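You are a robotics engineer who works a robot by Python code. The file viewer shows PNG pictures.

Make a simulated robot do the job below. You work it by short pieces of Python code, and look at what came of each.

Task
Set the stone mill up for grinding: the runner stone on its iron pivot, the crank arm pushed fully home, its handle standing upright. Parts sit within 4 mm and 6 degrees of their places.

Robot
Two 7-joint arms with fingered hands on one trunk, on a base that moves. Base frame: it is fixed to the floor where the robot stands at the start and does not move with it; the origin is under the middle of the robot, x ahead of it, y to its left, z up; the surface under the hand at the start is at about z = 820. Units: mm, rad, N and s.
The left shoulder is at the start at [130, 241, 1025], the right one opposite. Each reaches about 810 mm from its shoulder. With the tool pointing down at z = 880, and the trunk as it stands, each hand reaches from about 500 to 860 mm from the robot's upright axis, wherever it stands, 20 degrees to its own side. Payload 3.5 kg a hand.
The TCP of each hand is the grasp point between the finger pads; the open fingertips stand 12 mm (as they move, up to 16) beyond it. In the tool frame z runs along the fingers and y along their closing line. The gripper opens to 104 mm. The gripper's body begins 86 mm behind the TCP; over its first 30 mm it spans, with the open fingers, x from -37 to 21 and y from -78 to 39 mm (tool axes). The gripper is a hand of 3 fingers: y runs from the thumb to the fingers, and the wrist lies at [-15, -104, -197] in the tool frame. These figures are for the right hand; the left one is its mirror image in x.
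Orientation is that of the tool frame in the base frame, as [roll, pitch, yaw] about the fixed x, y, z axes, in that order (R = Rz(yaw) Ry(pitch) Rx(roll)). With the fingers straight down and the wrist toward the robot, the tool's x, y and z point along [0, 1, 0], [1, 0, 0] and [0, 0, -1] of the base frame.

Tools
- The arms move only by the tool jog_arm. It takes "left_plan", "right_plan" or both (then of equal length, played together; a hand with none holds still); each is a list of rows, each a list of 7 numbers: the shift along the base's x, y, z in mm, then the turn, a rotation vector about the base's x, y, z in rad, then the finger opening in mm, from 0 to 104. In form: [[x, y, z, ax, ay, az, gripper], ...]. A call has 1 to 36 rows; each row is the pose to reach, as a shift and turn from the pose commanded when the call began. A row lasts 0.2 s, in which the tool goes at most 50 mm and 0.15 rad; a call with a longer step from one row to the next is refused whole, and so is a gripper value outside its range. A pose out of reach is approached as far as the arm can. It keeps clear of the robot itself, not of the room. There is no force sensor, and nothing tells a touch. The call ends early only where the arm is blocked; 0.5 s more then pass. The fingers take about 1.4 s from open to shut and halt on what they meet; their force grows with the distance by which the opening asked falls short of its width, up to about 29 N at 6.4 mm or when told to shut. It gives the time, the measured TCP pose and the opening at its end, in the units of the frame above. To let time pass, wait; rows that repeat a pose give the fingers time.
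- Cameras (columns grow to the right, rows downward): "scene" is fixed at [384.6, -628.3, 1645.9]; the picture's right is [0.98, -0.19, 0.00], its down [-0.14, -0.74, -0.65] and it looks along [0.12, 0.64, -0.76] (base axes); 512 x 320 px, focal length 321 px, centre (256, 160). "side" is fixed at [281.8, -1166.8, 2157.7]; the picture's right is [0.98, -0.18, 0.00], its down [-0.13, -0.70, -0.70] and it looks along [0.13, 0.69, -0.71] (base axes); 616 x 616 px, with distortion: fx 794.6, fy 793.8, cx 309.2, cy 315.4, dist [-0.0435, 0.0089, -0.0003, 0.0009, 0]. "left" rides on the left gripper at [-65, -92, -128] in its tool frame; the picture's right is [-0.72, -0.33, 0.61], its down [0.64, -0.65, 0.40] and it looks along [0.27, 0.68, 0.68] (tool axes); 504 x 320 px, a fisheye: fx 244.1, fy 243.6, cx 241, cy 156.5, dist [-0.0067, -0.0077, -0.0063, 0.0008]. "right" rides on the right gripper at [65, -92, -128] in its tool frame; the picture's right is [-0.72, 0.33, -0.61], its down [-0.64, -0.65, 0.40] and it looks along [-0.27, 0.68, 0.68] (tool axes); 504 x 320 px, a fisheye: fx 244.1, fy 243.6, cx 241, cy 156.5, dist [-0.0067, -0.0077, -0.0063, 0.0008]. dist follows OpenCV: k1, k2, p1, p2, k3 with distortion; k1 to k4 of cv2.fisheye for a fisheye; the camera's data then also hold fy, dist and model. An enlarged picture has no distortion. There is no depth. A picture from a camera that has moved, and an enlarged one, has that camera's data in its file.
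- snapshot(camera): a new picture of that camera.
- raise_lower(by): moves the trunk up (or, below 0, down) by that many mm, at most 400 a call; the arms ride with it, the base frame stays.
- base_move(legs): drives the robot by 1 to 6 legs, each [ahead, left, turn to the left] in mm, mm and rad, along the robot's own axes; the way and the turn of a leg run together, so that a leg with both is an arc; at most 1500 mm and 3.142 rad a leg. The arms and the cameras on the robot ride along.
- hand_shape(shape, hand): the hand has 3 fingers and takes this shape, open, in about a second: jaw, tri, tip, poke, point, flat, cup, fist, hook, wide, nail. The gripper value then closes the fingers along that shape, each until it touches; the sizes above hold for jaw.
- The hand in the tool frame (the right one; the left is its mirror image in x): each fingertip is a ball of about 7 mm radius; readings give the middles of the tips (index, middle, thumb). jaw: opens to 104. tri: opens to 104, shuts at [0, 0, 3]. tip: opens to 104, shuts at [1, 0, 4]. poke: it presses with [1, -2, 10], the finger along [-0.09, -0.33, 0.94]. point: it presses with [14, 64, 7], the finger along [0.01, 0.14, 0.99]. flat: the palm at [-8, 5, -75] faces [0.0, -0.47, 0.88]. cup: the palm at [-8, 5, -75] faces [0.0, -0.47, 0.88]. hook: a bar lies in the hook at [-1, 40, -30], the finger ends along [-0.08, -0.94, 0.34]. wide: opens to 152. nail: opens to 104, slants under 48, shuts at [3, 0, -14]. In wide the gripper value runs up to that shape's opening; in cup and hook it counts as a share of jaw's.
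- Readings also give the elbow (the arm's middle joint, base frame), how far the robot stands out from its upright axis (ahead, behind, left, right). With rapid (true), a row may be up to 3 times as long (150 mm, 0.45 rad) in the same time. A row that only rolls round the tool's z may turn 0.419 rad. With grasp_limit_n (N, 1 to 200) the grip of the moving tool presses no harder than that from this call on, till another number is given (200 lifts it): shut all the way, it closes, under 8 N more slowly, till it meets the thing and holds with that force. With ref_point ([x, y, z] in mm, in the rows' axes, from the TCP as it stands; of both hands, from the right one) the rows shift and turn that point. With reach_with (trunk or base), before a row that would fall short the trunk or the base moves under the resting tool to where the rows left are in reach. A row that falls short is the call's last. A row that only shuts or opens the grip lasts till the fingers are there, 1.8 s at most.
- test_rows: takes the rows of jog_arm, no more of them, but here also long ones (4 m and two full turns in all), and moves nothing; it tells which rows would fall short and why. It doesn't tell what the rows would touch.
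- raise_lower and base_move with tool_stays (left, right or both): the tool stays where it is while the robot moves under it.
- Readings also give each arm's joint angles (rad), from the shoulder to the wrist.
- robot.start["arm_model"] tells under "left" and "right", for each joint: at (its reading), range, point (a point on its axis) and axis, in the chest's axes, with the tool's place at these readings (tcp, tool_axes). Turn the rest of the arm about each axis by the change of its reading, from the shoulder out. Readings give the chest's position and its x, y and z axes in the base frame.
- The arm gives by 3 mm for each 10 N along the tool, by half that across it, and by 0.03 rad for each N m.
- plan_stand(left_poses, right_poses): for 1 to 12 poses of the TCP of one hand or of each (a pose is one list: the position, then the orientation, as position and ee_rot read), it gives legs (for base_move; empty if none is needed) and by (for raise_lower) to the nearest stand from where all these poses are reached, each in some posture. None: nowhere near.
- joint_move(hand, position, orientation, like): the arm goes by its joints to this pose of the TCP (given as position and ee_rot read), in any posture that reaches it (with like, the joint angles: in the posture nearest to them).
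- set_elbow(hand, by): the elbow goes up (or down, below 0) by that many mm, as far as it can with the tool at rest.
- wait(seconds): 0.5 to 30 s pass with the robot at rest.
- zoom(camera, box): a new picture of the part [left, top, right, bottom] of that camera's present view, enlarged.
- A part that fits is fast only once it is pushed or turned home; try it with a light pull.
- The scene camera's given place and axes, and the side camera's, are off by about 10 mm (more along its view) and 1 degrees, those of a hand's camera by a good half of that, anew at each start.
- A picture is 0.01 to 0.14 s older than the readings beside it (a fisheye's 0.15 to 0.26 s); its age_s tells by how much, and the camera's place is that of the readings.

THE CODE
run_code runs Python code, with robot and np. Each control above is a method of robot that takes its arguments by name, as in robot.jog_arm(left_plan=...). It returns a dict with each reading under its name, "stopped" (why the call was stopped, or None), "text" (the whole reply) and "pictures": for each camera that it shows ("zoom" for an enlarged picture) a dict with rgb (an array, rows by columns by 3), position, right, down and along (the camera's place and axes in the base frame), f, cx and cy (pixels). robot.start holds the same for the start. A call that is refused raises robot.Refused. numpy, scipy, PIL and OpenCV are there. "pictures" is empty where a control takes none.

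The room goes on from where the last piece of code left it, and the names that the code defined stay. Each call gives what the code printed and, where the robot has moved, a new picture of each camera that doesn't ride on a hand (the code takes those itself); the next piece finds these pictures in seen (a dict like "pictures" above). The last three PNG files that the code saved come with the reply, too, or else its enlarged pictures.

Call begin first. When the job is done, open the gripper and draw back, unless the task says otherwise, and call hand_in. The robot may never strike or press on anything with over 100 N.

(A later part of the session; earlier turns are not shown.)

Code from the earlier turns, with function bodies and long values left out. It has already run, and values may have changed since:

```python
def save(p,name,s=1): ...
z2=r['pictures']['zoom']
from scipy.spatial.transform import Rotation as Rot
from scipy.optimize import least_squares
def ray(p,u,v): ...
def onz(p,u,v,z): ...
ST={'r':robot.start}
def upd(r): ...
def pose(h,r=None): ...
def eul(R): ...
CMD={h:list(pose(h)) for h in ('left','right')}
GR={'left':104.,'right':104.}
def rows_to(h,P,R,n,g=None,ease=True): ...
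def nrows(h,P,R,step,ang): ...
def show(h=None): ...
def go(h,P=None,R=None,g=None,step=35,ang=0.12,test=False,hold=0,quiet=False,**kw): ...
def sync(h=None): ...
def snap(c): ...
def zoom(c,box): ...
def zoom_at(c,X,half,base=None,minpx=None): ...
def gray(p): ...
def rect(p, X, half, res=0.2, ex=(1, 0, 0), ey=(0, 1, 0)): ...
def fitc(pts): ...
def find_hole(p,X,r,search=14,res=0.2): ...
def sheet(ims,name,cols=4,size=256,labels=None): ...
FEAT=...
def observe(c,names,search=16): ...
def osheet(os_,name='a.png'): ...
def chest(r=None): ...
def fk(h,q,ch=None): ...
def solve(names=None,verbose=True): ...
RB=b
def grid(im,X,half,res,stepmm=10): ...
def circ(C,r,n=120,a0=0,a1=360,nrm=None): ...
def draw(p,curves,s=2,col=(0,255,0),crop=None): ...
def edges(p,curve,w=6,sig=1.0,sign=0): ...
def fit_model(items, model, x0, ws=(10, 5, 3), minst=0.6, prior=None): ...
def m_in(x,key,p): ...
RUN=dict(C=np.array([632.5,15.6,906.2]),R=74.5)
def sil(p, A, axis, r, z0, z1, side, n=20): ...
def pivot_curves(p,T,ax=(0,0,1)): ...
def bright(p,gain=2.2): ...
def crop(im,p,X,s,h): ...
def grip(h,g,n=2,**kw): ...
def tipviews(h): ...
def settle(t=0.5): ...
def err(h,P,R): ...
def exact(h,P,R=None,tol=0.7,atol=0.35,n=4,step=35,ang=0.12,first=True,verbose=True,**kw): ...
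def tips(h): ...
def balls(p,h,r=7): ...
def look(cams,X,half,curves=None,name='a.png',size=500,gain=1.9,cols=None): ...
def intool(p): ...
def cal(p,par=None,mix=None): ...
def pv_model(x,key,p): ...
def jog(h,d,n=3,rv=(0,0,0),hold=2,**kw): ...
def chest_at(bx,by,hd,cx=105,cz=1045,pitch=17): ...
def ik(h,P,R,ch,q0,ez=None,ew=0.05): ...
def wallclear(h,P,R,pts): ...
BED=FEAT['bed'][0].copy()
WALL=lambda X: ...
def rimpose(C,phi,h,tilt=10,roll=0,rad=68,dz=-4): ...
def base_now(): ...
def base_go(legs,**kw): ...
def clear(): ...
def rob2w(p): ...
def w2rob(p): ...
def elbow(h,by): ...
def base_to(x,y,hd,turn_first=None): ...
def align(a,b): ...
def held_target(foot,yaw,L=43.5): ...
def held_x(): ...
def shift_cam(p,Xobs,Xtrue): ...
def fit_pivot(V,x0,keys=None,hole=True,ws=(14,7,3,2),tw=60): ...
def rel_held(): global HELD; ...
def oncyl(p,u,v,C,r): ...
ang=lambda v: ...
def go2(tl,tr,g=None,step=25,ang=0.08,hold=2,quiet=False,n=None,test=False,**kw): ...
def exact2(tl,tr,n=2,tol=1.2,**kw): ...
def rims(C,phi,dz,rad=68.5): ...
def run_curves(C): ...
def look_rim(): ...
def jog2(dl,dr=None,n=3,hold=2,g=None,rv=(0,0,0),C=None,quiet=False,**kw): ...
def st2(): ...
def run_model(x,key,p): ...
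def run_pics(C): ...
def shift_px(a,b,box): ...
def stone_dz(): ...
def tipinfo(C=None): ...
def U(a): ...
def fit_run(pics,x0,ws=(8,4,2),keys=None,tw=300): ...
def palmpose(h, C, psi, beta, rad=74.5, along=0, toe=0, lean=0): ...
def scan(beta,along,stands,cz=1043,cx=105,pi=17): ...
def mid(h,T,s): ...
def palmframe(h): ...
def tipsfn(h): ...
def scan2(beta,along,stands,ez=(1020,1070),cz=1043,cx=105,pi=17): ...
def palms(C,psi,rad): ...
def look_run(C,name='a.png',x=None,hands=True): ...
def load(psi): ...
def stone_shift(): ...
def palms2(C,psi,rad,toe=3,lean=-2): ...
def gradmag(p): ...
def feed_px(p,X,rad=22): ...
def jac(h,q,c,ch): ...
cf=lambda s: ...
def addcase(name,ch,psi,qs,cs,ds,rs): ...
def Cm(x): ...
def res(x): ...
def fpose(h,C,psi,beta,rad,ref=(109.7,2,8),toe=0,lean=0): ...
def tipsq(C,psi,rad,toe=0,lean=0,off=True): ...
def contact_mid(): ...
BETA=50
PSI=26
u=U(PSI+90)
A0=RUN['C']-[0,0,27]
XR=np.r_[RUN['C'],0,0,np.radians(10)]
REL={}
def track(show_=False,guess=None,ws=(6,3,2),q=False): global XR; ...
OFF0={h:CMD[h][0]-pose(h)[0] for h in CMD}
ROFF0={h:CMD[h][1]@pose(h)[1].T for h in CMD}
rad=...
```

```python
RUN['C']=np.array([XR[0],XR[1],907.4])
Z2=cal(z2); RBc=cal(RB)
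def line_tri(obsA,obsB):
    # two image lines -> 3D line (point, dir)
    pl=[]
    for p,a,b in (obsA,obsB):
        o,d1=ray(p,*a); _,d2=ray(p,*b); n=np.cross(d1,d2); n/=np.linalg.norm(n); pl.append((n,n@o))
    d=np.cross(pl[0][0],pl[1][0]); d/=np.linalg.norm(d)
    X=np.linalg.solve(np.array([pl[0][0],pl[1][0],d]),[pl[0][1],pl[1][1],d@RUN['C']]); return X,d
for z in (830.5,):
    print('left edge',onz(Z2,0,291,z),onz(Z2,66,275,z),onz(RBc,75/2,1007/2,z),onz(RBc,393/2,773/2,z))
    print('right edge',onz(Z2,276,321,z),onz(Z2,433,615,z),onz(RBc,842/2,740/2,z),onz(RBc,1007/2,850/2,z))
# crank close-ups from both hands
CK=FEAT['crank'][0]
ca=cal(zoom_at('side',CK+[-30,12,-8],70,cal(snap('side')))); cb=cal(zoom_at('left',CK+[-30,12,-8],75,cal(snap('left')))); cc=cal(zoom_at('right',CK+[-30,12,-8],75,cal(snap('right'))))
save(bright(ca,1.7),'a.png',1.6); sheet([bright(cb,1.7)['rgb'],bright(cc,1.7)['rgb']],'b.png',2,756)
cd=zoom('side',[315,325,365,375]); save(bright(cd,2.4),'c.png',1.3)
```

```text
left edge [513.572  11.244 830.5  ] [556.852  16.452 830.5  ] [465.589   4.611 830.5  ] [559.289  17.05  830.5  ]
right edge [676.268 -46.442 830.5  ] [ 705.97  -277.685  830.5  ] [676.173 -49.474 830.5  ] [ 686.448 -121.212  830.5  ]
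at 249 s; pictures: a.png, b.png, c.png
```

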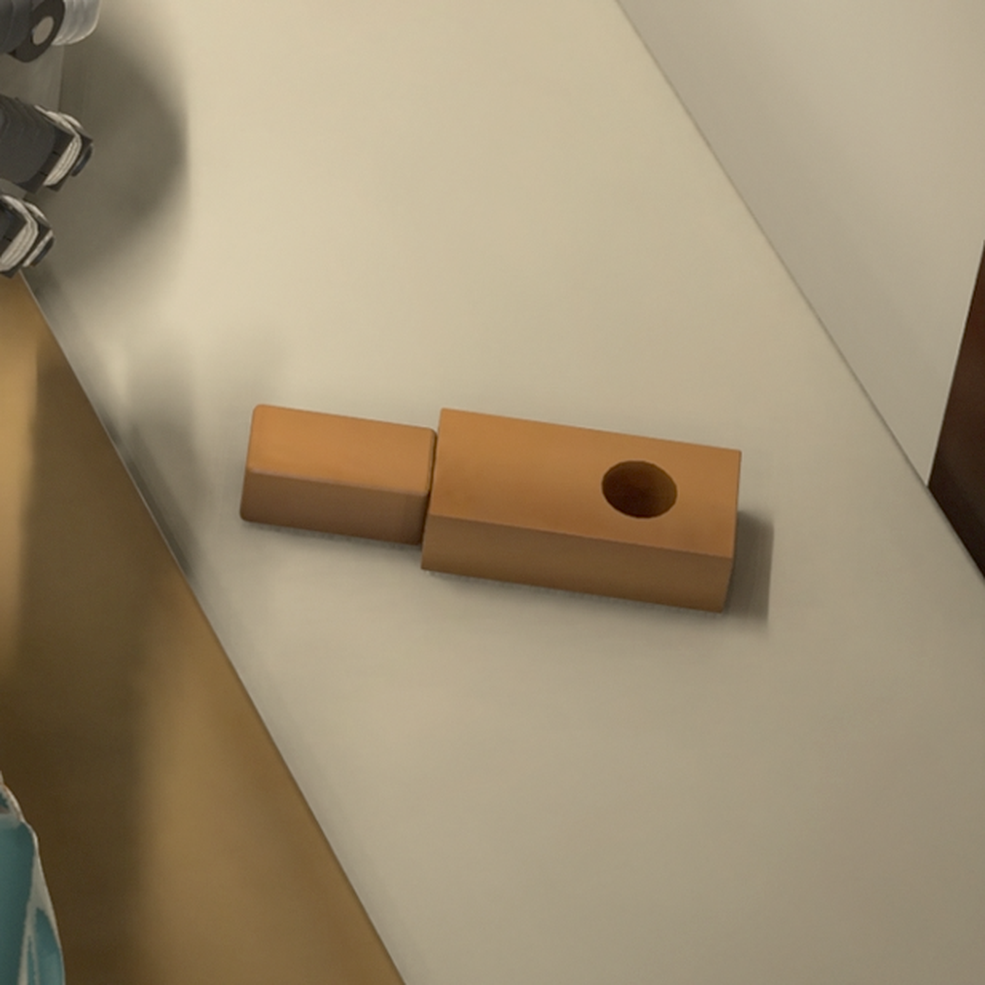

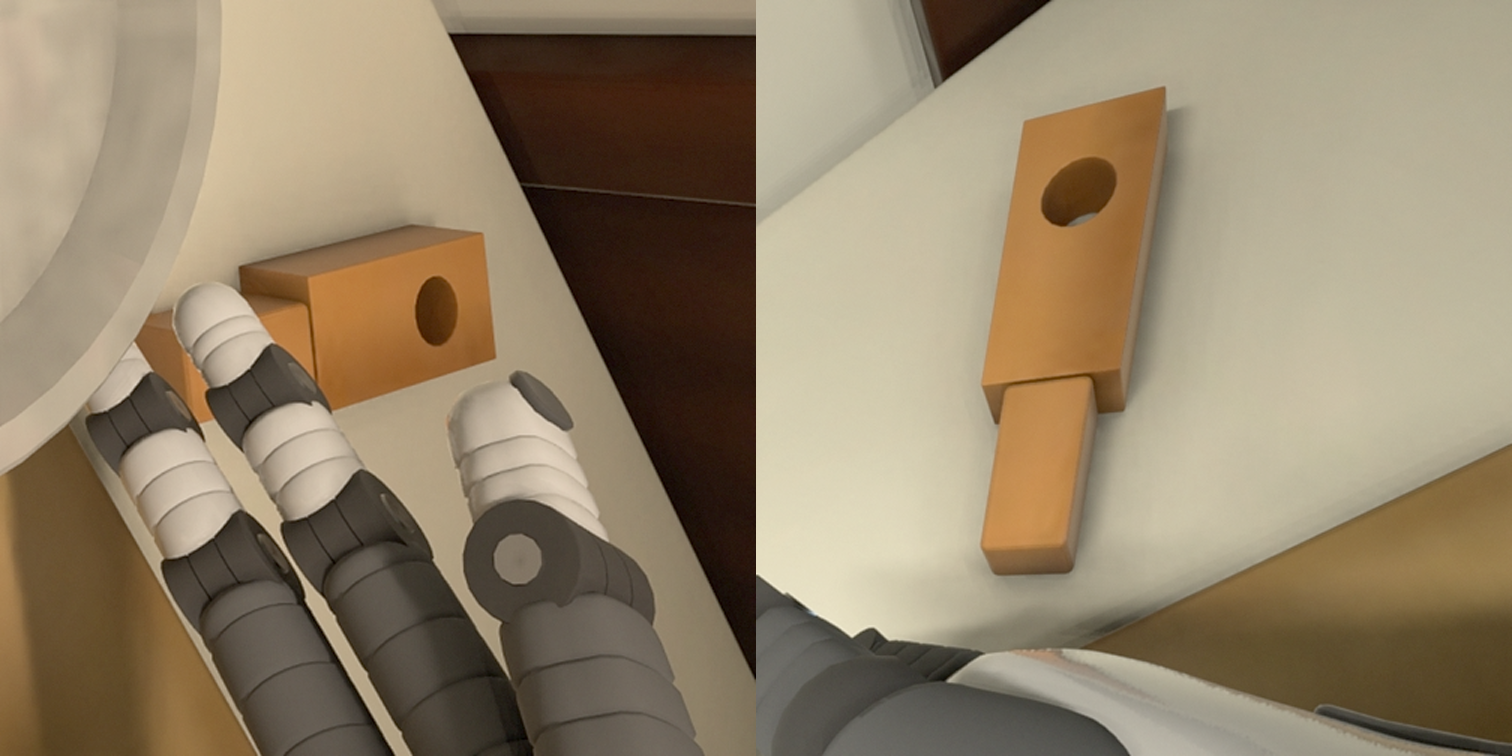

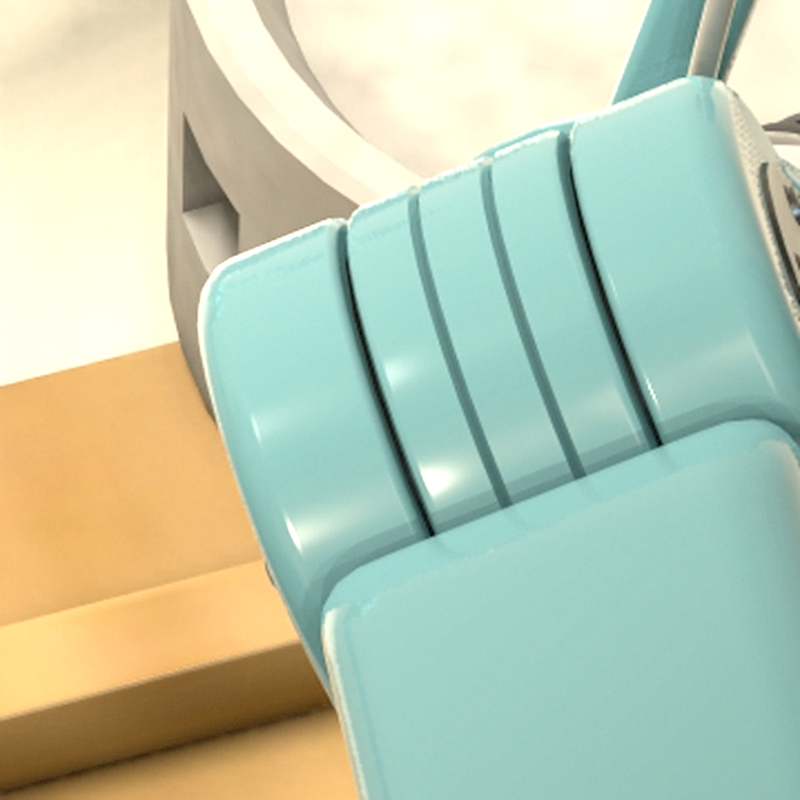

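```python
def ck_pts(x):
    # x: shoulder-face centre(3), yaw of tenon dir, body len, width, height, tenon len, tenon w, tenon h
    O=np.array(x[:3]); t=np.array([np.cos(x[3]),np.sin(x[3]),0]); l=np.cross([0,0,1],t); z=np.array([0,0,1.])
    f=lambda a,b,c: O+a*t+b*l+c*z
    return f
pk={ 'A':(0,-1,1),'B':(-1,-1,1),'C':(-1,1,1),'D':(0,1,1),'D0':(0,1,-1),'C0':(-1,1,-1),'A0':(0,-1,-1),'B0':(-1,-1,-1)}
ob=[(ca,'A',441/1.6,408/1.6),(ca,'B',741/1.6,450/1.6),(ca,'C',734/1.6,556/1.6),(ca,'D',429/1.6,514/1.6),(ca,'D0',422/1.6,569/1.6),(ca,'C0',723/1.6,612/1.6),
    (cc,'B',268/1.5,122/1.5),(cc,'C',409/1.5,87/1.5),(cc,'A',226/1.5,386/1.5),(cc,'D',365/1.5,369/1.5),(cc,'D0',368/1.5,410/1.5),
    (cb,'A',310/1.5,276/1.5),(cb,'A0',239/1.5,266/1.5),(cb,'B',483/1.5,233/1.5),(cb,'B0',411/1.5,225/1.5),(cb,'C',495/1.5,358/1.5)]
def res(x):
    f=ck_pts(x); o=[]
    for p,k,u_,v in ob:
        a,b,c=pk[k]; X=f(a*x[4],b*x[5]/2,c*x[6]/2)+{'side':0*x[7:10],'right':x[7:10],'left':x[10:13]}[p['cam']]
        oo,d=ray(p,u_,v); o+=list(np.cross(X-oo,d)/0.25)
    return np.r_[o,x[7:]/1.0]
s=least_squares(res,np.r_[750,-135,829,np.radians(157),68,30,24,np.zeros(6)]); xc=s.x; print(xc,np.degrees(xc[3]),np.abs(s.fun).max())
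print('table z',xc[2]-xc[6]/2,'hole along',(FEAT['crank'][0]-xc[:3])@U(np.degrees(xc[3])),(FEAT['crank'][0]-xc[:3])@U(np.degrees(xc[3])+90))
def box_edges(f,a0,a1,w,h):
    E=[]
    for b in (-w/2,w/2):
        for c in (-h/2,h/2): E.append(np.linspace(f(a0,b,c),f(a1,b,c),12))
    for a in (a0,a1): E.append(np.array([f(a,-w/2,-h/2),f(a,w/2,-h/2),f(a,w/2,h/2),f(a,-w/2,h/2),f(a,-w/2,-h/2)]))
    return E
f=ck_pts(xc); ims=[]
for p in (ca,shift_cam(cc,xc[7:10],np.zeros(3))):
    ims.append(draw(bright(p,1.7),box_edges(f,-xc[4],0,xc[5],xc[6])+box_edges(f,0,42,20,20),2))
ims=[crop(m,p,xc[:3]-12*U(157),2,420) for m,p in zip(ims,(ca,cc))]
sheet(ims,'a.png',2,840)
```

```text
[ 750.45  -136.956  831.13     2.759   67.498   31.563   19.608    0.967   -1.175    0.488    0.522    0.429   -0.765] 158.06497318483613 1.7124170793135818
table z 821.3259620066923 hole along -45.63200048609943 0.07139998567379267
at 249 s; pictures: a.png
```

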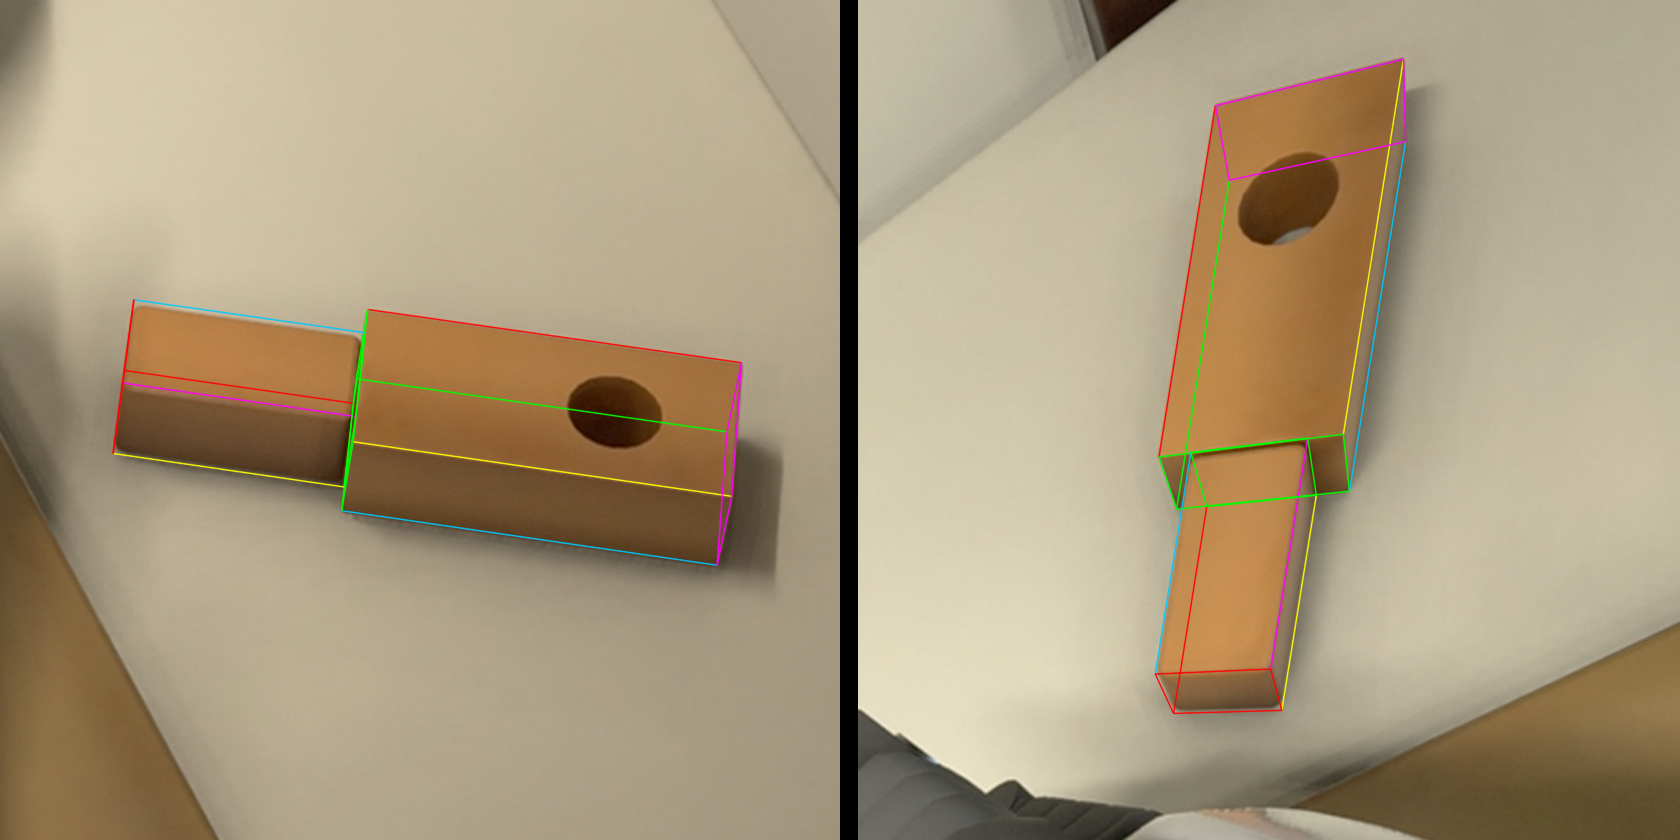

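```python
go2(*tipsq(RUN['C']+[0,0,50],PSI,110),quiet=True)
for h in ('left','right'): upd(robot.hand_shape(shape='cup',hand=h)); GR[h]=104.
settle(1.0)
ims=[]
def fview(h,c):
    O,f,n,xx=palmframe(h); z=cal(zoom_at(c,O+55*f+10*xx+15*n,85,cal(snap(c)))); return draw(bright(z,1.9),balls(z,h),1.2)
for g in (104,90,78,66):
    jog2([0,0,0],n=1,hold=4,g=float(g),quiet=True)
    print(g,ST['r']['left_finger_gap'],ST['r']['right_finger_gap'],np.round(tipsfn('left'),1).tolist(),np.round(tipsfn('right'),1).tolist())
    ims+=[fview('left','side'),fview('left','right')]
sheet(ims,'a.png',4,450)
```

```text
104 60.0 60.2 [[104.2, 1.3, 26.3], [116.5, -4.2, -2.1], [50.5, 17.3, 62.0]] [[105.3, -2.7, 26.7], [115.7, -0.3, -1.9], [51.7, 18.4, 61.6]]
90 47.9 58.9 [[103.5, 2.2, 26.3], [114.5, 2.3, -2.6], [50.5, 18.3, 60.5]] [[103.5, 2.5, 27.1], [114.5, 5.2, -1.9], [50.1, 18.6, 62.2]]
78 47.9 53.0 [[102.1, 6.5, 25.7], [115.0, 6.7, -2.0], [49.3, 19.3, 62.0]] [[102.8, 7.6, 26.2], [112.9, 12.4, -1.8], [50.1, 18.6, 62.2]]
66 37.9 43.9 [[100.8, 11.6, 25.8], [112.6, 12.3, -2.5], [50.6, 18.3, 61.5]] [[101.2, 11.9, 25.4], [110.9, 16.5, -2.2], [50.9, 20.0, 61.5]]
at 269 s; pictures: scene, side, a.png
```

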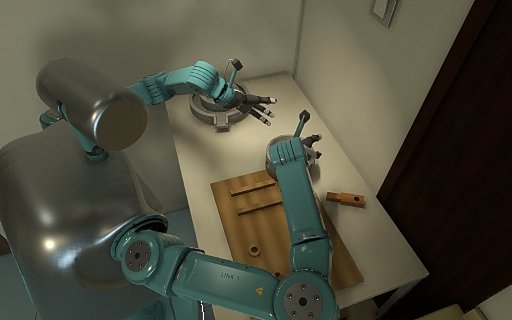

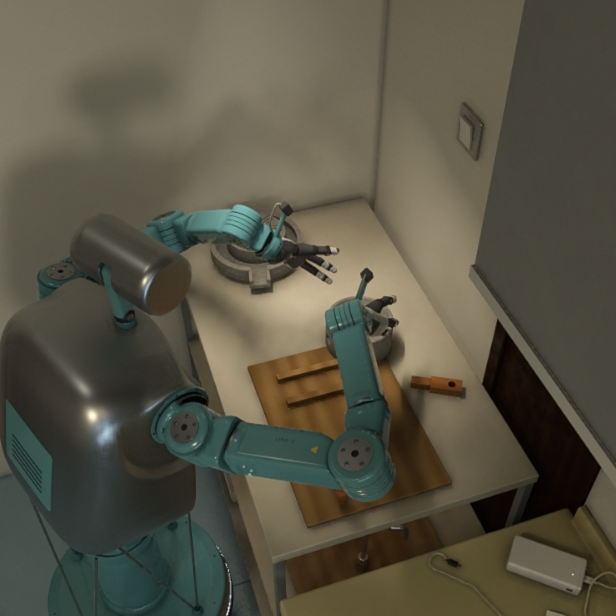

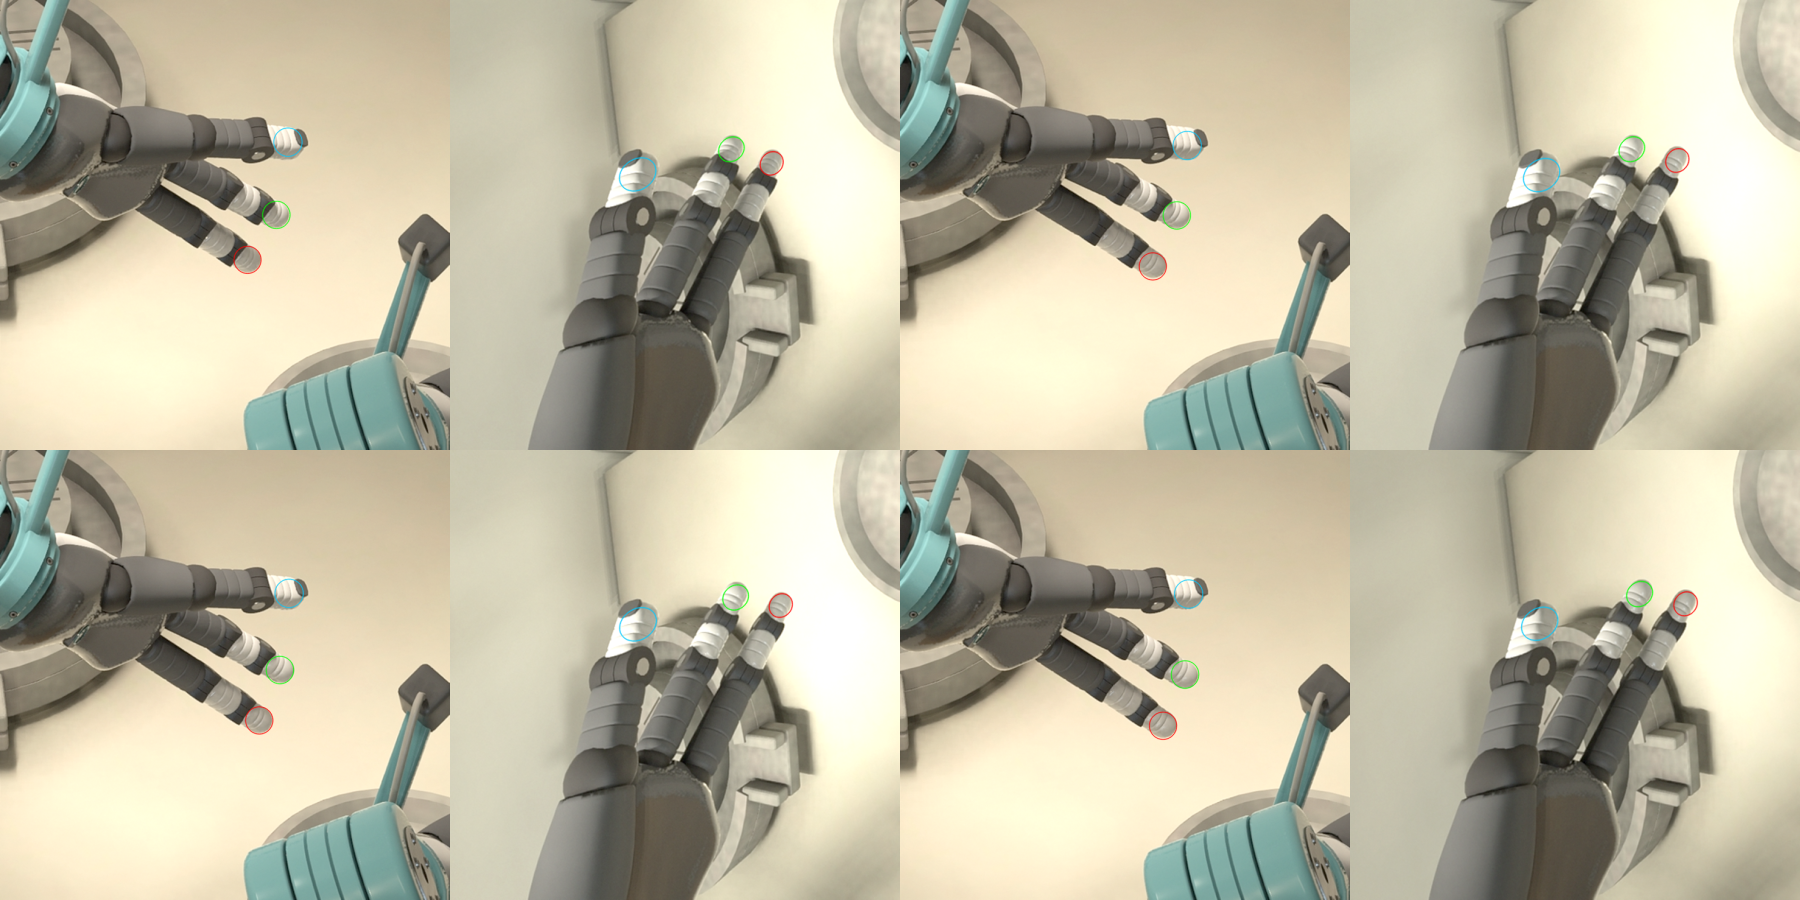

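```python
CREF=(106.5,13,12)
def scan3(beta,stands,ez=(960,1070),cz=1041,cx=105,pi=17):
    for (bx,by,hd,C,psi) in stands:
        ch=chest_at(bx,by,hd,cx,cz,pi); s='b%d hd%d z%d psi%d'%(beta,hd,C[2],psi)
        for h,e_ in zip(('left','right'),ez):
            P,R=fpose(h,C,psi,beta,79,CREF)
            q_,e,pts,m=ik(h,P,R,ch,np.array([1.6,0.4,-1.2,1.7,0.9,-1.2,2.6]),e_+(C[2]-841)*0.35,0.02); w=wallclear(h,P,R,pts)
            s+=' | %s e%.0f m%.2f el%s rch %d'%(h[0],e,m,np.round(pts[3]),np.linalg.norm(pts[5]-pts[1]))+(' wall %d %d %d'%(w['el'],w['wr'],w['cam']) if h=='left' else '')+' q%s'%np.round(q_[[1,3,5,6]],2)
        print(s)
A1=np.array([647,9,841.]); B1=np.array([BED[0],BED[1],901.]); B2=B1+[0,0,38]
for beta in (52,60):
    scan3(beta,[(25,-187,hd,A1,40) for hd in (30,38,45)]+[(25,-187,68,B1,66),(25,-187,68,B2,66),(25,-187,72,B1,74),(25,-187,72,B2,74)],ez=(935,1060))
```

```text
b52 hd30 z841 psi40 | l e0 m0.00 el[262. 217. 929.] rch 411 wall 193 434 466 q[ 0.06  1.77 -1.57  3.  ] | r e0 m0.56 el[ 516. -481. 1060.] rch 373 q[ 1.12  1.95 -0.7   2.06]
b52 hd38 z841 psi40 | l e0 m0.09 el[235. 197. 935.] rch 447 wall 210 434 466 q[-0.13  1.59 -1.48  2.92] | r e0 m0.45 el[ 514. -481. 1049.] rch 346 q[ 1.39  2.07 -0.74  2.05]
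b52 hd45 z841 psi40 | l e0 m0.08 el[211. 170. 935.] rch 478 wall 233 434 466 q[-0.32  1.41 -1.42  2.8 ] | r e0 m0.00 el[ 503. -477. 1033.] rch 329 q[ 1.5   2.14 -0.8   1.99]
b52 hd68 z901 psi66 | l e0 m0.34 el[ -4. 271. 956.] rch 471 wall 107 134 135 q[-0.06  1.46 -1.47  2.56] | r e0 m0.63 el[ 590. -114. 1081.] rch 387 q[ 1.1   1.89 -0.84  2.29]
b52 hd68 z939 psi66 | l e0 m0.27 el[ 12. 265. 969.] rch 477 wall 115 134 135 q[-0.13  1.42 -1.56  2.5 ] | r e0 m0.66 el[ 589. -111. 1087.] rch 394 q[ 1.09  1.85 -0.95  2.26]
b52 hd72 z901 psi74 | l e0 m0.15 el[ 12. 238. 956.] rch 488 wall 142 159 152 q[-0.25  1.35 -1.51  2.64] | r e0 m0.69 el[ 592. -108. 1059.] rch 400 q[ 1.23  1.83 -0.92  1.97]
b52 hd72 z939 psi74 | l e0 m0.08 el[ 29. 229. 969.] rch 494 wall 153 159 152 q[-0.32  1.31 -1.6   2.56] | r e0 m0.72 el[ 590. -105. 1077.] rch 407 q[ 1.2   1.79 -0.98  1.97]
b60 hd30 z841 psi40 | l e0 m0.06 el[267. 212. 935.] rch 431 wall 199 418 450 q[ 0.03  1.68 -1.59  2.95] | r e0 m0.69 el[ 527. -459. 1060.] rch 400 q[ 1.04  1.82 -0.89  2.01]
b60 hd38 z841 psi40 | l e0 m0.19 el[241. 183. 935.] rch 467 wall 224 418 450 q[-0.19  1.48 -1.54  2.81] | r e0 m0.56 el[ 528. -460. 1052.] rch 373 q[ 1.31  1.95 -0.93  2.02]
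b60 hd45 z841 psi40 | l e0 m0.00 el[218. 148. 935.] rch 498 wall 256 418 450 q[-0.4   1.29 -1.5   2.66] | r e0 m0.48 el[ 521. -457. 1041.] rch 354 q[ 1.54  2.03 -0.97  1.99]
b60 hd68 z901 psi66 | l e0 m0.20 el[ 28. 249. 956.] rch 498 wall 132 114 109 q[-0.21  1.29 -1.61  2.41] | r e0 m0.78 el[ 585.  -90. 1081.] rch 418 q[ 1.02  1.74 -1.02  2.21]
b60 hd68 z939 psi66 | l e0 m0.11 el[ 48. 238. 973.] rch 506 wall 146 114 109 q[-0.3   1.24 -1.7   2.33] | r e0 m0.77 el[ 582.  -86. 1094.] rch 427 q[ 1.    1.69 -1.1   2.2 ]
b60 hd72 z901 psi74 | l e0 m0.06 el[ 31. 226. 968.] rch 512 wall 156 138 124 q[-0.34  1.19 -1.58  2.54] | r e0 m0.77 el[ 585.  -82. 1081.] rch 430 q[ 1.13  1.68 -1.04  1.93]
b60 hd72 z939 psi74 | l e0 m0.00 el[ 45. 219. 989.] rch 519 wall 165 138 124 q[-0.4   1.14 -1.65  2.49] | r e0 m0.70 el[ 582.  -78. 1094.] rch 439 q[ 1.1   1.63 -1.12  1.94]
at 269 s; pictures: none, as the robot has not moved
```

```python
import inspect
st2()
print(RUN, BETA, PSI, GR)
```

```text
left P [ 560.5   31.5 1017.9] cmd-meas [4.162 1.842 1.548] rot [-0.419  0.226 -0.037] gap 37.9 tips [[-17.8, 88.5, -17.3], [10.5, 98.5, -11.1], [-53.5, 41.0, -35.0]]
right P [ 601.   -47.4 1019.1] cmd-meas [-4.279  3.109 -0.425] rot [-0.089  0.006 -0.602] gap 43.9 tips [[17.4, 88.7, -16.8], [-10.2, 95.0, -8.2], [53.5, 40.5, -33.4]]
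{'C': array([626.398,  14.53 , 907.4  ]), 'R': 74.5} 50 26 {'left': 66.0, 'right': 66.0}
at 269 s; pictures: none, as the robot has not moved
```

```python
ps=[snap(c) for c in ('scene','side','left','right')]
sheet([ps[0]['rgb'],ps[1]['rgb'],ps[2]['rgb'],ps[3]['rgb']],'a.png',2,700)
print(OFF0,ROFF0)
tipinfo()
```

```text
(tl, tr, g=None, step=25, ang=0.08, hold=2, quiet=False, n=None, test=False, **kw)
{'left': array([2.841, 1.922, 1.702]), 'right': array([-3.229,  2.465,  0.928])} {'left': array([[ 1.   ,  0.001,  0.007],
       [-0.001,  1.   ,  0.002],
       [-0.007, -0.002,  1.   ]]), 'right': array([[ 1.   ,  0.012,  0.004],
       [-0.012,  1.   , -0.   ],
       [-0.004,  0.   ,  1.   ]])}
left r [101.552 100.996  94.218] z [ 68.713  41.525 130.104] az [112.163 120.167 114.87 ]
right r [101.396  96.564  93.267] z [ 68.641  43.602 130.446] az [-59.266 -67.962 -61.624]
at 269 s; pictures: a.png
```

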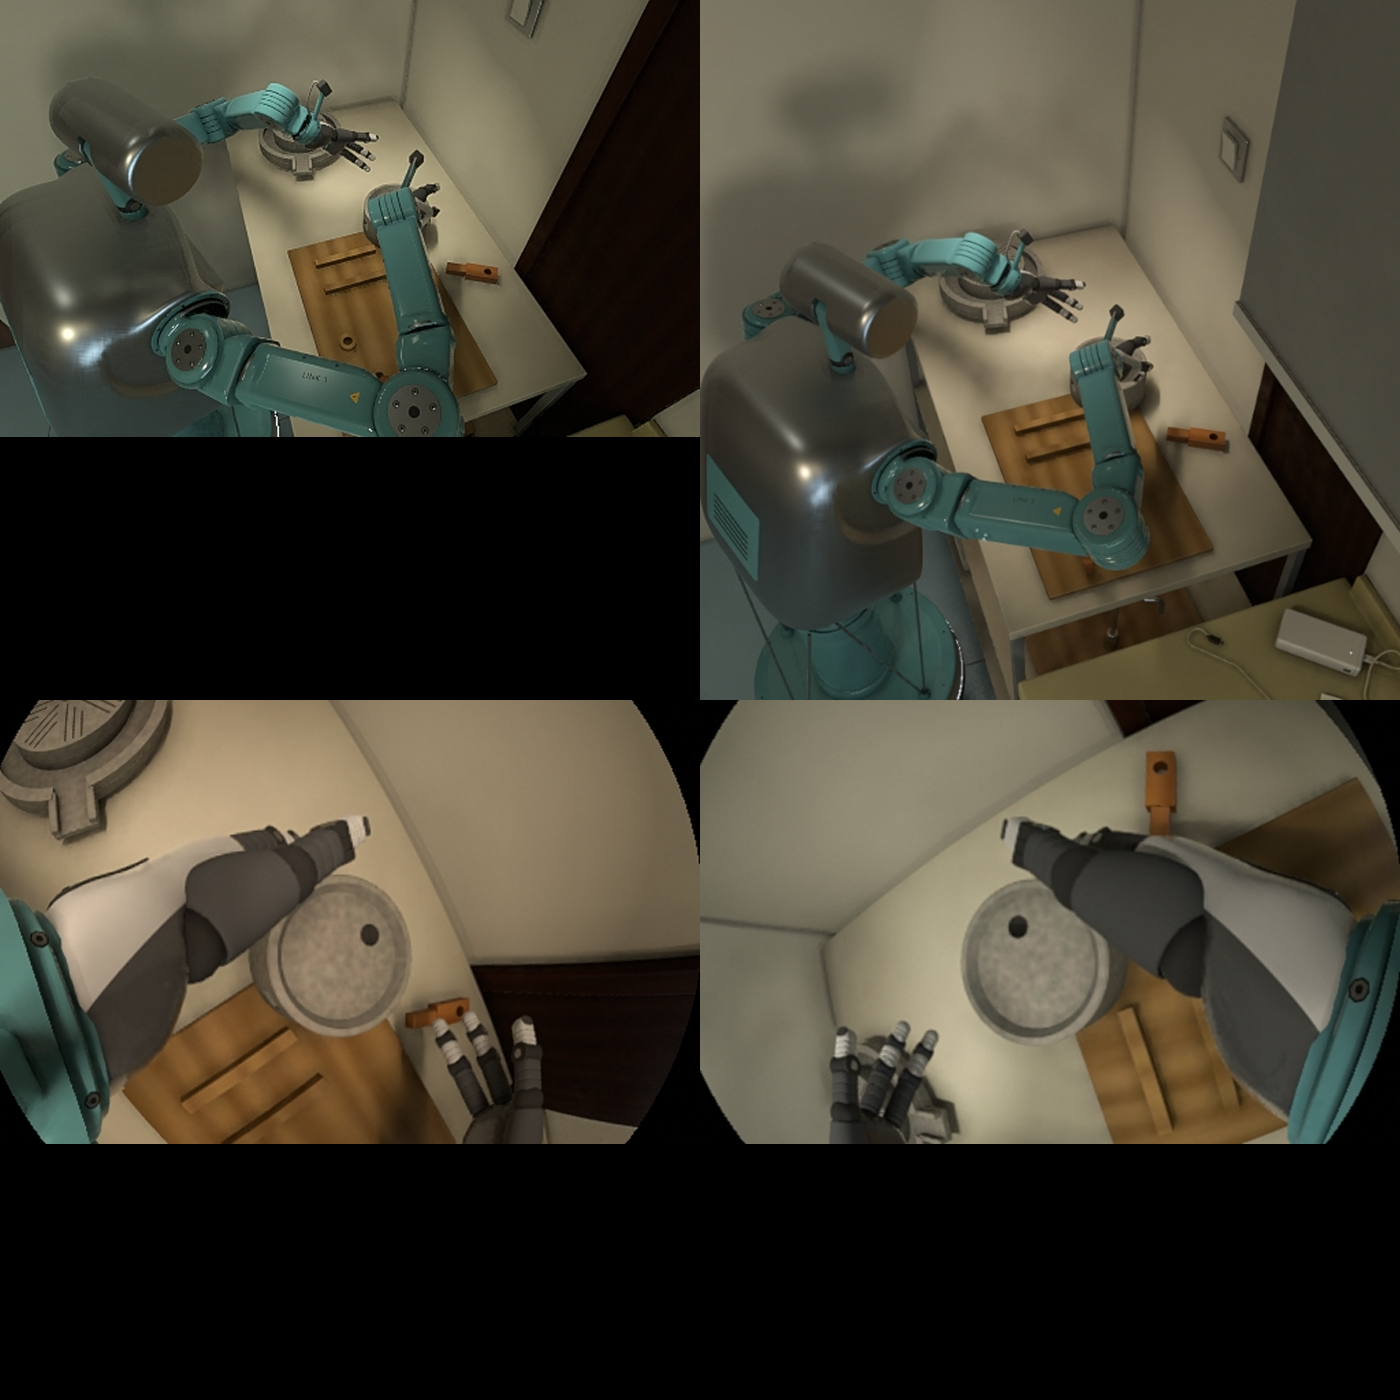

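```python
print(robot.start['arm_model']['left'].keys() if isinstance(robot.start['arm_model']['left'],dict) else type(robot.start['arm_model']['left']))
am=robot.start['arm_model']['left']
print(am)
print(tipsfn('left'),tipsfn('right'))
print(ST['r']['left_joint angles'],ST['r']['right_joint angles'],ST['r']['chest position'])
def scan4(beta,stands,lean=8,toe=0,ez=(960,1070),cz=1041,cx=105,pi=17):
    for (bx,by,hd,C,psi) in stands:
        ch=chest_at(bx,by,hd,cx,cz,pi); s='b%d l%d hd%d z%d psi%d'%(beta,lean,hd,C[2],psi)
        for h,e_ in zip(('left','right'),ez):
            P,R=fpose(h,C,psi,beta,79,CREF,toe,lean)
            q_,e,pts,m=ik(h,P,R,ch,np.array([1.6,0.4,-1.2,1.7,0.9,-1.2,2.6]),e_+(C[2]-841)*0.35,0.02); w=wallclear(h,P,R,pts)
            s+=' | %s e%.0f m%.2f el%s rch %d'%(h[0],e,m,np.round(pts[3]),np.linalg.norm(pts[5]-pts[1]))+(' wall %d %d %d'%(w['el'],w['wr'],w['cam']) if h=='left' else '')+' q%s'%np.round(q_[[1,3,4,5,6]],2)
        print(s)
for beta in (52,60):
  for lean in (0,6):
    scan4(beta,[(25,-187,38,np.array([647,9,841.]),40),(25,-187,38,np.array([626,14,870.]),40),(25,-187,38,np.array([647,9,940.]),40),(25,-187,68,np.array([446,375,940.]),68),(25,-187,68,np.array([446,375,900.]),68)],lean=lean)
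```

```text
dict_keys(['at', 'range', 'point', 'axis', 'slides', 'tcp', 'tool_axes'])
{'at': [2.39058, 0.4934, -1.04737, 1.47934, 1.39068, -2.0101, 0.91298], 'range': [[-1.15192, 2.96706], [-0.40143, 2.56563], [-2.56563, 2.56563], [0.03491, 2.51327], [-2.86234, 2.86234], [-2.00713, 2.00713], [-3.00197, 3.00197]], 'point': [[20.0, 173.5, 0.0], [20.0, 240.5, 0.0], [74.4, 283.4, 58.3], [198.8, 361.4, 212.6], [213.5, 313.2, 291.4], [207.8, 177.5, 423.4], [252.8, 177.6, 391.8]], 'axis': [[0.0, -1.0, 0.0], [-0.731, 0.0, 0.6824], [-0.601, -0.4736, -0.6438], [0.7947, -0.4402, -0.418], [0.0302, 0.7164, -0.697], [-0.4541, -0.6114, -0.6481], [-0.8188, -0.0005, 0.5741]], 'slides': [False, False, False, False, False, False, False], 'tcp': [368.0, 162.5, 268.0], 'tool_axes': [[-0.0004, 1.0, 0.0002], [0.9513, 0.0003, 0.3084], [0.3084, 0.0003, -0.9513]]}
[[100.836  11.558  25.8  ]
 [112.578  12.316  -2.5  ]
 [ 50.599  18.323  61.5  ]] [[101.248  11.905  25.4  ]
 [110.857  16.523  -2.2  ]
 [ 50.912  19.97   61.5  ]]
[1.679, 0.237, -0.998, 1.852, 0.96, -1.541, 2.731] [2.37, 1.143, -1.775, 2.145, 1.504, -0.96, 2.587] [113.1, -133.7, 1050.3]
b52 l0 hd38 z841 psi40 | l e0 m0.00 el[237. 209. 958.] rch 447 wall 198 434 466 q[-0.1   1.59  0.64 -1.42  3.  ] | r e0 m0.45 el[ 514. -480. 1058.] rch 346 q[ 1.38  2.07  1.63 -0.71  2.04]
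b52 l0 hd38 z870 psi40 | l e0 m0.00 el[234. 219. 964.] rch 427 wall 188 426 458 q[-0.07  1.69  0.67 -1.53  3.  ] | r e0 m0.27 el[ 510. -481. 1080.] rch 329 q[ 1.35  2.14  1.65 -0.72  2.14]
b52 l0 hd38 z940 psi40 | l e0 m0.13 el[254. 189. 995.] rch 458 wall 220 434 466 q[-0.2   1.53  0.7  -1.62  2.87] | r e0 m0.26 el[ 509. -477. 1098.] rch 360 q[ 1.31  2.01  1.86 -0.9   2.02]
b52 l0 hd68 z940 psi68 | l e0 m0.34 el[  0. 277. 995.] rch 476 wall 101 140 139 q[-0.07  1.42  0.79 -1.49  2.64] | r e0 m0.63 el[ 585. -113. 1105.] rch 401 q[ 1.07  1.82  1.74 -0.88  2.17]
b52 l0 hd68 z900 psi68 | l e0 m0.30 el[-13. 282. 981.] rch 470 wall 95 140 139 q[-0.01  1.46  0.79 -1.4   2.7 ] | r e0 m0.65 el[ 589. -114. 1091.] rch 393 q[ 1.09  1.86  1.66 -0.79  2.2 ]
b52 l6 hd38 z841 psi40 | l e0 m0.00 el[224. 217. 932.] rch 433 wall 189 417 448 q[-0.06  1.66  0.56 -1.39  3.  ] | r e0 m0.19 el[ 508. -485. 1069.] rch 356 q[ 1.38  2.03  1.85 -0.59  1.88]
b52 l6 hd38 z870 psi40 | l e0 m0.00 el[221. 225. 938.] rch 412 wall 180 409 440 q[-0.03  1.77  0.6  -1.49  3.  ] | r e0 m0.16 el[ 504. -490. 1076.] rch 337 q[ 1.38  2.11  1.8  -0.65  2.01]
b52 l6 hd38 z940 psi40 | l e0 m0.03 el[243. 213. 995.] rch 442 wall 195 417 448 q[-0.12  1.62  0.74 -1.52  2.97] | r e0 m0.07 el[ 501. -485. 1105.] rch 367 q[ 1.32  1.98  2.03 -0.8   1.9 ]
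b52 l6 hd68 z940 psi68 | l e0 m0.27 el[-23. 289. 995.] rch 464 wall 86 132 128 q[ 0.02  1.5   0.85 -1.37  2.73] | r e0 m0.62 el[ 588. -125. 1101.] rch 404 q[ 1.11  1.81  1.86 -0.8   2.1 ]
b52 l6 hd68 z900 psi68 | l e0 m0.22 el[-35. 292. 981.] rch 458 wall 82 132 128 q[ 0.07  1.53  0.83 -1.28  2.78] | r e0 m0.62 el[ 590. -125. 1090.] rch 397 q[ 1.12  1.84  1.8  -0.7   2.11]
b60 l0 hd38 z841 psi40 | l e0 m0.10 el[242. 201. 960.] rch 467 wall 207 418 450 q[-0.14  1.48  0.76 -1.46  2.91] | r e0 m0.56 el[ 527. -459. 1070.] rch 373 q[ 1.29  1.95  1.8  -0.86  2.  ]
b60 l0 hd38 z870 psi40 | l e0 m0.07 el[238. 213. 970.] rch 448 wall 194 410 442 q[-0.1   1.58  0.8  -1.55  2.94] | r e0 m0.49 el[ 525. -461. 1075.] rch 357 q[ 1.29  2.02  1.78 -0.93  2.1 ]
b60 l0 hd38 z940 psi40 | l e0 m0.13 el[261. 171. 995.] rch 482 wall 239 418 450 q[-0.28  1.39  0.73 -1.69  2.77] | r e0 m0.50 el[ 525. -452. 1098.] rch 392 q[ 1.24  1.87  1.94 -1.1   2.02]
b60 l0 hd68 z940 psi68 | l e0 m0.21 el[ 28. 259. 995.] rch 504 wall 122 120 113 q[-0.19  1.24  0.76 -1.61  2.5 ] | r e0 m0.70 el[ 580.  -87. 1105.] rch 434 q[ 0.99  1.66  1.86 -1.07  2.12]
b60 l0 hd68 z900 psi68 | l e0 m0.29 el[ 10. 269. 981.] rch 496 wall 111 120 113 q[-0.11  1.3   0.82 -1.51  2.57] | r e0 m0.76 el[ 584.  -90. 1091.] rch 424 q[ 1.01  1.71  1.81 -0.98  2.12]
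b60 l6 hd38 z841 psi40 | l e0 m0.01 el[230. 225. 960.] rch 451 wall 182 399 431 q[-0.05  1.57  0.79 -1.35  2.99] | r e0 m0.49 el[ 522. -467. 1068.] rch 382 q[ 1.32  1.91  1.96 -0.8   1.87]
b60 l6 hd38 z870 psi40 | l e0 m0.00 el[225. 234. 965.] rch 432 wall 172 392 423 q[-0.02  1.67  0.82 -1.45  3.  ] | r e0 m0.53 el[ 518. -471. 1073.] rch 365 q[ 1.33  1.98  1.92 -0.86  1.99]
b60 l6 hd38 z940 psi40 | l e0 m0.13 el[249. 200. 995.] rch 465 wall 208 399 431 q[-0.17  1.49  0.82 -1.57  2.87] | r e0 m0.63 el[ 524. -460. 1081.] rch 398 q[ 1.29  1.83  2.   -1.09  1.97]
b60 l6 hd68 z940 psi68 | l e0 m0.33 el[  0. 277. 995.] rch 491 wall 101 111 102 q[-0.07  1.33  0.9  -1.49  2.6 ] | r e0 m0.67 el[ 583. -100. 1105.] rch 437 q[ 1.03  1.65  1.99 -0.98  2.04]
b60 l6 hd68 z900 psi68 | l e0 m0.35 el[-16. 283. 981.] rch 483 wall 93 111 102 q[-0.01  1.38  0.92 -1.39  2.65] | r e0 m0.73 el[ 586. -102. 1091.] rch 428 q[ 1.05  1.69  1.94 -0.89  2.04]
at 269 s; pictures: none, as the robot has not moved
```

```python
print(ST['r']['stands out'])
for (bx,by) in ((25,-187),(-20,-187)):
  for hd in (32,38):
    for psi in (37,):
      scan4(60,[(bx,by,hd,np.array([649,9,841.]),psi),(bx,by,hd,np.array([626,14,870.]),psi),(bx,by,hd,np.array([649,9,935.]),psi)],lean=8,ez=(925,1070))
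  scan4(60,[(bx,by,64,np.array([446,375,935.]),63),(bx,by,64,np.array([446,375,900.]),63)],lean=8,ez=(925,1070))
```

```text
[648.0, 240.0, 352.0, 570.0]
b60 l8 hd32 z841 psi37 | l e0 m0.09 el[240. 235. 925.] rch 422 wall 173 382 419 q[ 0.09  1.72  0.74 -1.42  2.92] | r e0 m0.65 el[ 520. -474. 1070.] rch 394 q[ 1.15  1.85  1.95 -0.74  1.94]
b60 l8 hd32 z870 psi37 | l e0 m0.05 el[238. 246. 935.] rch 401 wall 161 374 411 q[ 0.13  1.82  0.79 -1.51  2.95] | r e0 m0.58 el[ 516. -478. 1080.] rch 376 q[ 1.16  1.94  1.91 -0.79  2.07]
b60 l8 hd32 z935 psi37 | l e0 m0.19 el[268. 207. 958.] rch 435 wall 204 382 419 q[-0.05  1.66  0.77 -1.66  2.82] | r e0 m0.61 el[ 516. -470. 1101.] rch 408 q[ 1.12  1.79  2.06 -0.95  1.99]
b60 l8 hd38 z841 psi37 | l e0 m0.18 el[223. 214. 925.] rch 450 wall 192 382 419 q[-0.07  1.57  0.72 -1.38  2.82] | r e0 m0.58 el[ 518. -474. 1054.] rch 376 q[ 1.36  1.94  1.89 -0.8   1.96]
b60 l8 hd38 z870 psi37 | l e0 m0.14 el[219. 227. 935.] rch 429 wall 178 374 411 q[-0.03  1.69  0.77 -1.47  2.86] | r e0 m0.37 el[ 513. -477. 1079.] rch 356 q[ 1.34  2.02  1.92 -0.79  2.05]
b60 l8 hd38 z935 psi37 | l e0 m0.18 el[249. 182. 958.] rch 462 wall 226 382 419 q[-0.22  1.51  0.7  -1.63  2.7 ] | r e0 m0.29 el[ 513. -469. 1103.] rch 390 q[ 1.28  1.87  2.08 -0.95  1.97]
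b60 l8 hd64 z935 psi63 | l e0 m0.38 el[ 12. 282. 958.] rch 475 wall 98 92 86 q[-0.02  1.43  0.83 -1.58  2.45] | r e0 m0.73 el[ 582. -111. 1103.] rch 433 q[ 0.94  1.66  1.91 -0.92  2.19]
b60 l8 hd64 z900 psi63 | l e0 m0.46 el[ -6. 288. 946.] rch 468 wall 89 92 86 q[ 0.05  1.47  0.88 -1.47  2.5 ] | r e0 m0.78 el[ 585. -112. 1091.] rch 426 q[ 0.96  1.7   1.86 -0.84  2.19]
b60 l8 hd32 z841 psi37 | l e0 m0.24 el[214. 201. 925.] rch 467 wall 203 382 419 q[-0.04  1.48  0.69 -1.37  2.76] | r e0 m0.69 el[ 485. -454. 1067.] rch 438 q[ 1.08  1.64  2.08 -0.8   1.75]
b60 l8 hd32 z870 psi37 | l e0 m0.19 el[210. 217. 935.] rch 445 wall 187 374 411 q[ 0.01  1.6   0.74 -1.46  2.81] | r e0 m0.74 el[ 480. -462. 1074.] rch 419 q[ 1.11  1.74  2.01 -0.84  1.89]
b60 l8 hd32 z935 psi37 | l e0 m0.20 el[239. 166. 958.] rch 478 wall 241 382 419 q[-0.2   1.41  0.63 -1.61  2.63] | r e0 m0.66 el[ 481. -449. 1103.] rch 450 q[ 1.05  1.57  2.15 -0.99  1.82]
b60 l8 hd38 z841 psi37 | l e0 m0.17 el[197. 171. 925.] rch 495 wall 231 382 419 q[-0.23  1.31  0.63 -1.35  2.63] | r e0 m0.78 el[ 486. -455. 1028.] rch 420 q[ 1.29  1.73  1.9  -0.94  1.83]
b60 l8 hd38 z870 psi37 | l e0 m0.23 el[193. 191. 935.] rch 473 wall 211 374 411 q[-0.17  1.44  0.69 -1.43  2.7 ] | r e0 m0.57 el[ 480. -461. 1073.] rch 400 q[ 1.3   1.83  2.01 -0.85  1.89]
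b60 l8 hd38 z935 psi37 | l e0 m0.00 el[219. 136. 965.] rch 506 wall 269 382 419 q[-0.4   1.24  0.52 -1.57  2.5 ] | r e0 m0.44 el[ 481. -450. 1103.] rch 432 q[ 1.22  1.67  2.16 -0.99  1.82]
b60 l8 hd64 z935 psi63 | l e0 m0.14 el[ 23. 241. 961.] rch 509 wall 140 92 86 q[-0.26  1.21  0.57 -1.59  2.28] | r e0 m0.72 el[ 538. -114. 1103.] rch 460 q[ 0.95  1.52  2.03 -0.95  2.  ]
b60 l8 hd64 z900 psi63 | l e0 m0.25 el[ -0. 256. 948.] rch 503 wall 122 92 86 q[-0.16  1.25  0.7  -1.48  2.37] | r e0 m0.75 el[ 541. -116. 1091.] rch 453 q[ 0.97  1.56  2.   -0.87  1.99]
at 269 s; pictures: none, as the robot has not moved
```

```python
BETA=60; PSI=37; LEAN=8
def cupsq(C,psi,rad,toe=0,lean=0,off=True):
    out=[]
    for h in ('left','right'):
        P,R=fpose(h,C,psi,BETA,rad,CREF,toe,LEAN+lean); out.append((P+OFF0[h],ROFF0[h]@R) if off else (P,R))
    return out
def cupmid():
    return np.mean([palmframe(h)[0]+CREF[0]*palmframe(h)[1]+CREF[1]*palmframe(h)[2]+CREF[2]*palmframe(h)[3] for h in ('left','right')],0)
def tipfw(C=None,psi=None):
    C=RUN['C'] if C is None else C; psi=PSI if psi is None else psi
    for h in ('left','right'):
        t=tips(h)-C; print('  ',h,'r',np.round(np.hypot(t[:,0],t[:,1]),1),'z',np.round(t[:,2]+C[2],1),'ahead',np.round(t@U(psi),1))
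jog2([0,0,25],n=3,quiet=True)
base_to(25,-187,37)
```

```text
time: 271.5
left P [ 531.6   93.5 1043.6] err [-3.227 -0.499 -1.348] rerr(deg) [ 0.442 -0.178  0.152] gap 37.9 elb [192.2, 292.3, 1020.9] q [1.728, 0.216, -0.963, 1.815, 0.998, -1.576, 2.716]
right P [ 578.9   16.8 1043.6] err [ 2.23  -3.988 -0.375] rerr(deg) [0.194 0.001 0.503] gap 43.9 elb [530.3, -432.1, 1120.8] q [2.405, 1.126, -1.733, 2.115, 1.571, -1.014, 2.564]
t 271.5 base [23.1, -185.7, 0.64] out [648.0, 240.0, 346.0, 567.0] chest [106.2, -123.1, 1050.3]
left wall clearance {'sh': 293, 'el': 109, 'wr': 309, 'cam': 355, 'tips': 338}
at 271 s; pictures: scene, side
```

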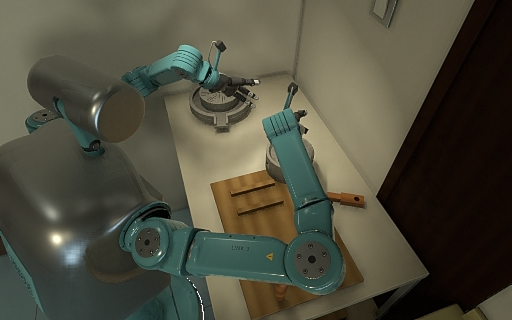

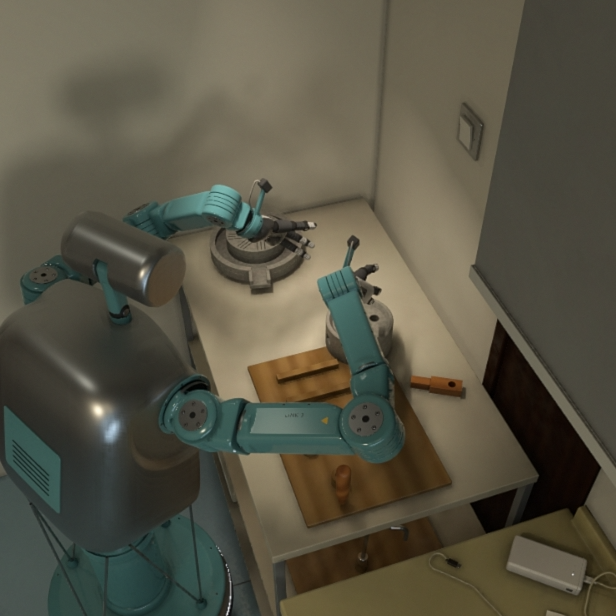

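```python
elbow('left',-45)
C0=RUN['C']
go2(*cupsq(C0+[0,0,55],PSI,100,off=False))
clear(); tipfw()
```

```text
left P [ 531.7   92.8 1042.7] err [-3.127 -1.199 -2.248] rerr(deg) [ 0.442 -0.178  0.152] gap 37.9 elb [213.8, 256.4, 971.4] q [1.557, 0.068, -0.744, 1.813, 0.812, -1.768, 2.564]
t 272.4 base [23.0, -185.6, 0.64] out [648.0, 240.0, 309.0, 567.0] chest [105.8, -122.8, 1050.4]
left wall clearance {'sh': 292, 'el': 146, 'wr': 308, 'cam': 354, 'tips': 339}
left P [ 557.6   34.2 1029.3] err [-3.438  1.483 -3.66 ] rerr(deg) [ 0.551 -0.354  0.425] gap 37.9 elb [234.5, 231.6, 982.2] q [1.599, -0.024, -0.862, 1.707, 0.869, -1.649, 2.843]
right P [ 629.7  -56.5 1034.7] err [ 3.834 -3.189  1.74 ] rerr(deg) [ 0.498 -0.091  0.523] gap 43.9 elb [514.1, -477.5, 1083.9] q [2.307, 1.316, -1.684, 1.857, 2.014, -1.103, 2.012]
t 273.9 base [23.0, -185.6, 0.64] out [632.0, 240.0, 304.0, 589.0] chest [105.9, -122.7, 1050.3]
left wall clearance {'sh': 292, 'el': 172, 'wr': 355, 'cam': 391, 'tips': 404}
   left r [106.8 103.3 109.3] z [ 971.2  946.8 1032.7] ahead [  7.9 -10.8  12.7]
   right r [107.2  99.4 108.9] z [ 975.2  953.8 1037.4] ahead [11.  -8.1 16.6]
at 274 s; pictures: scene, side
```

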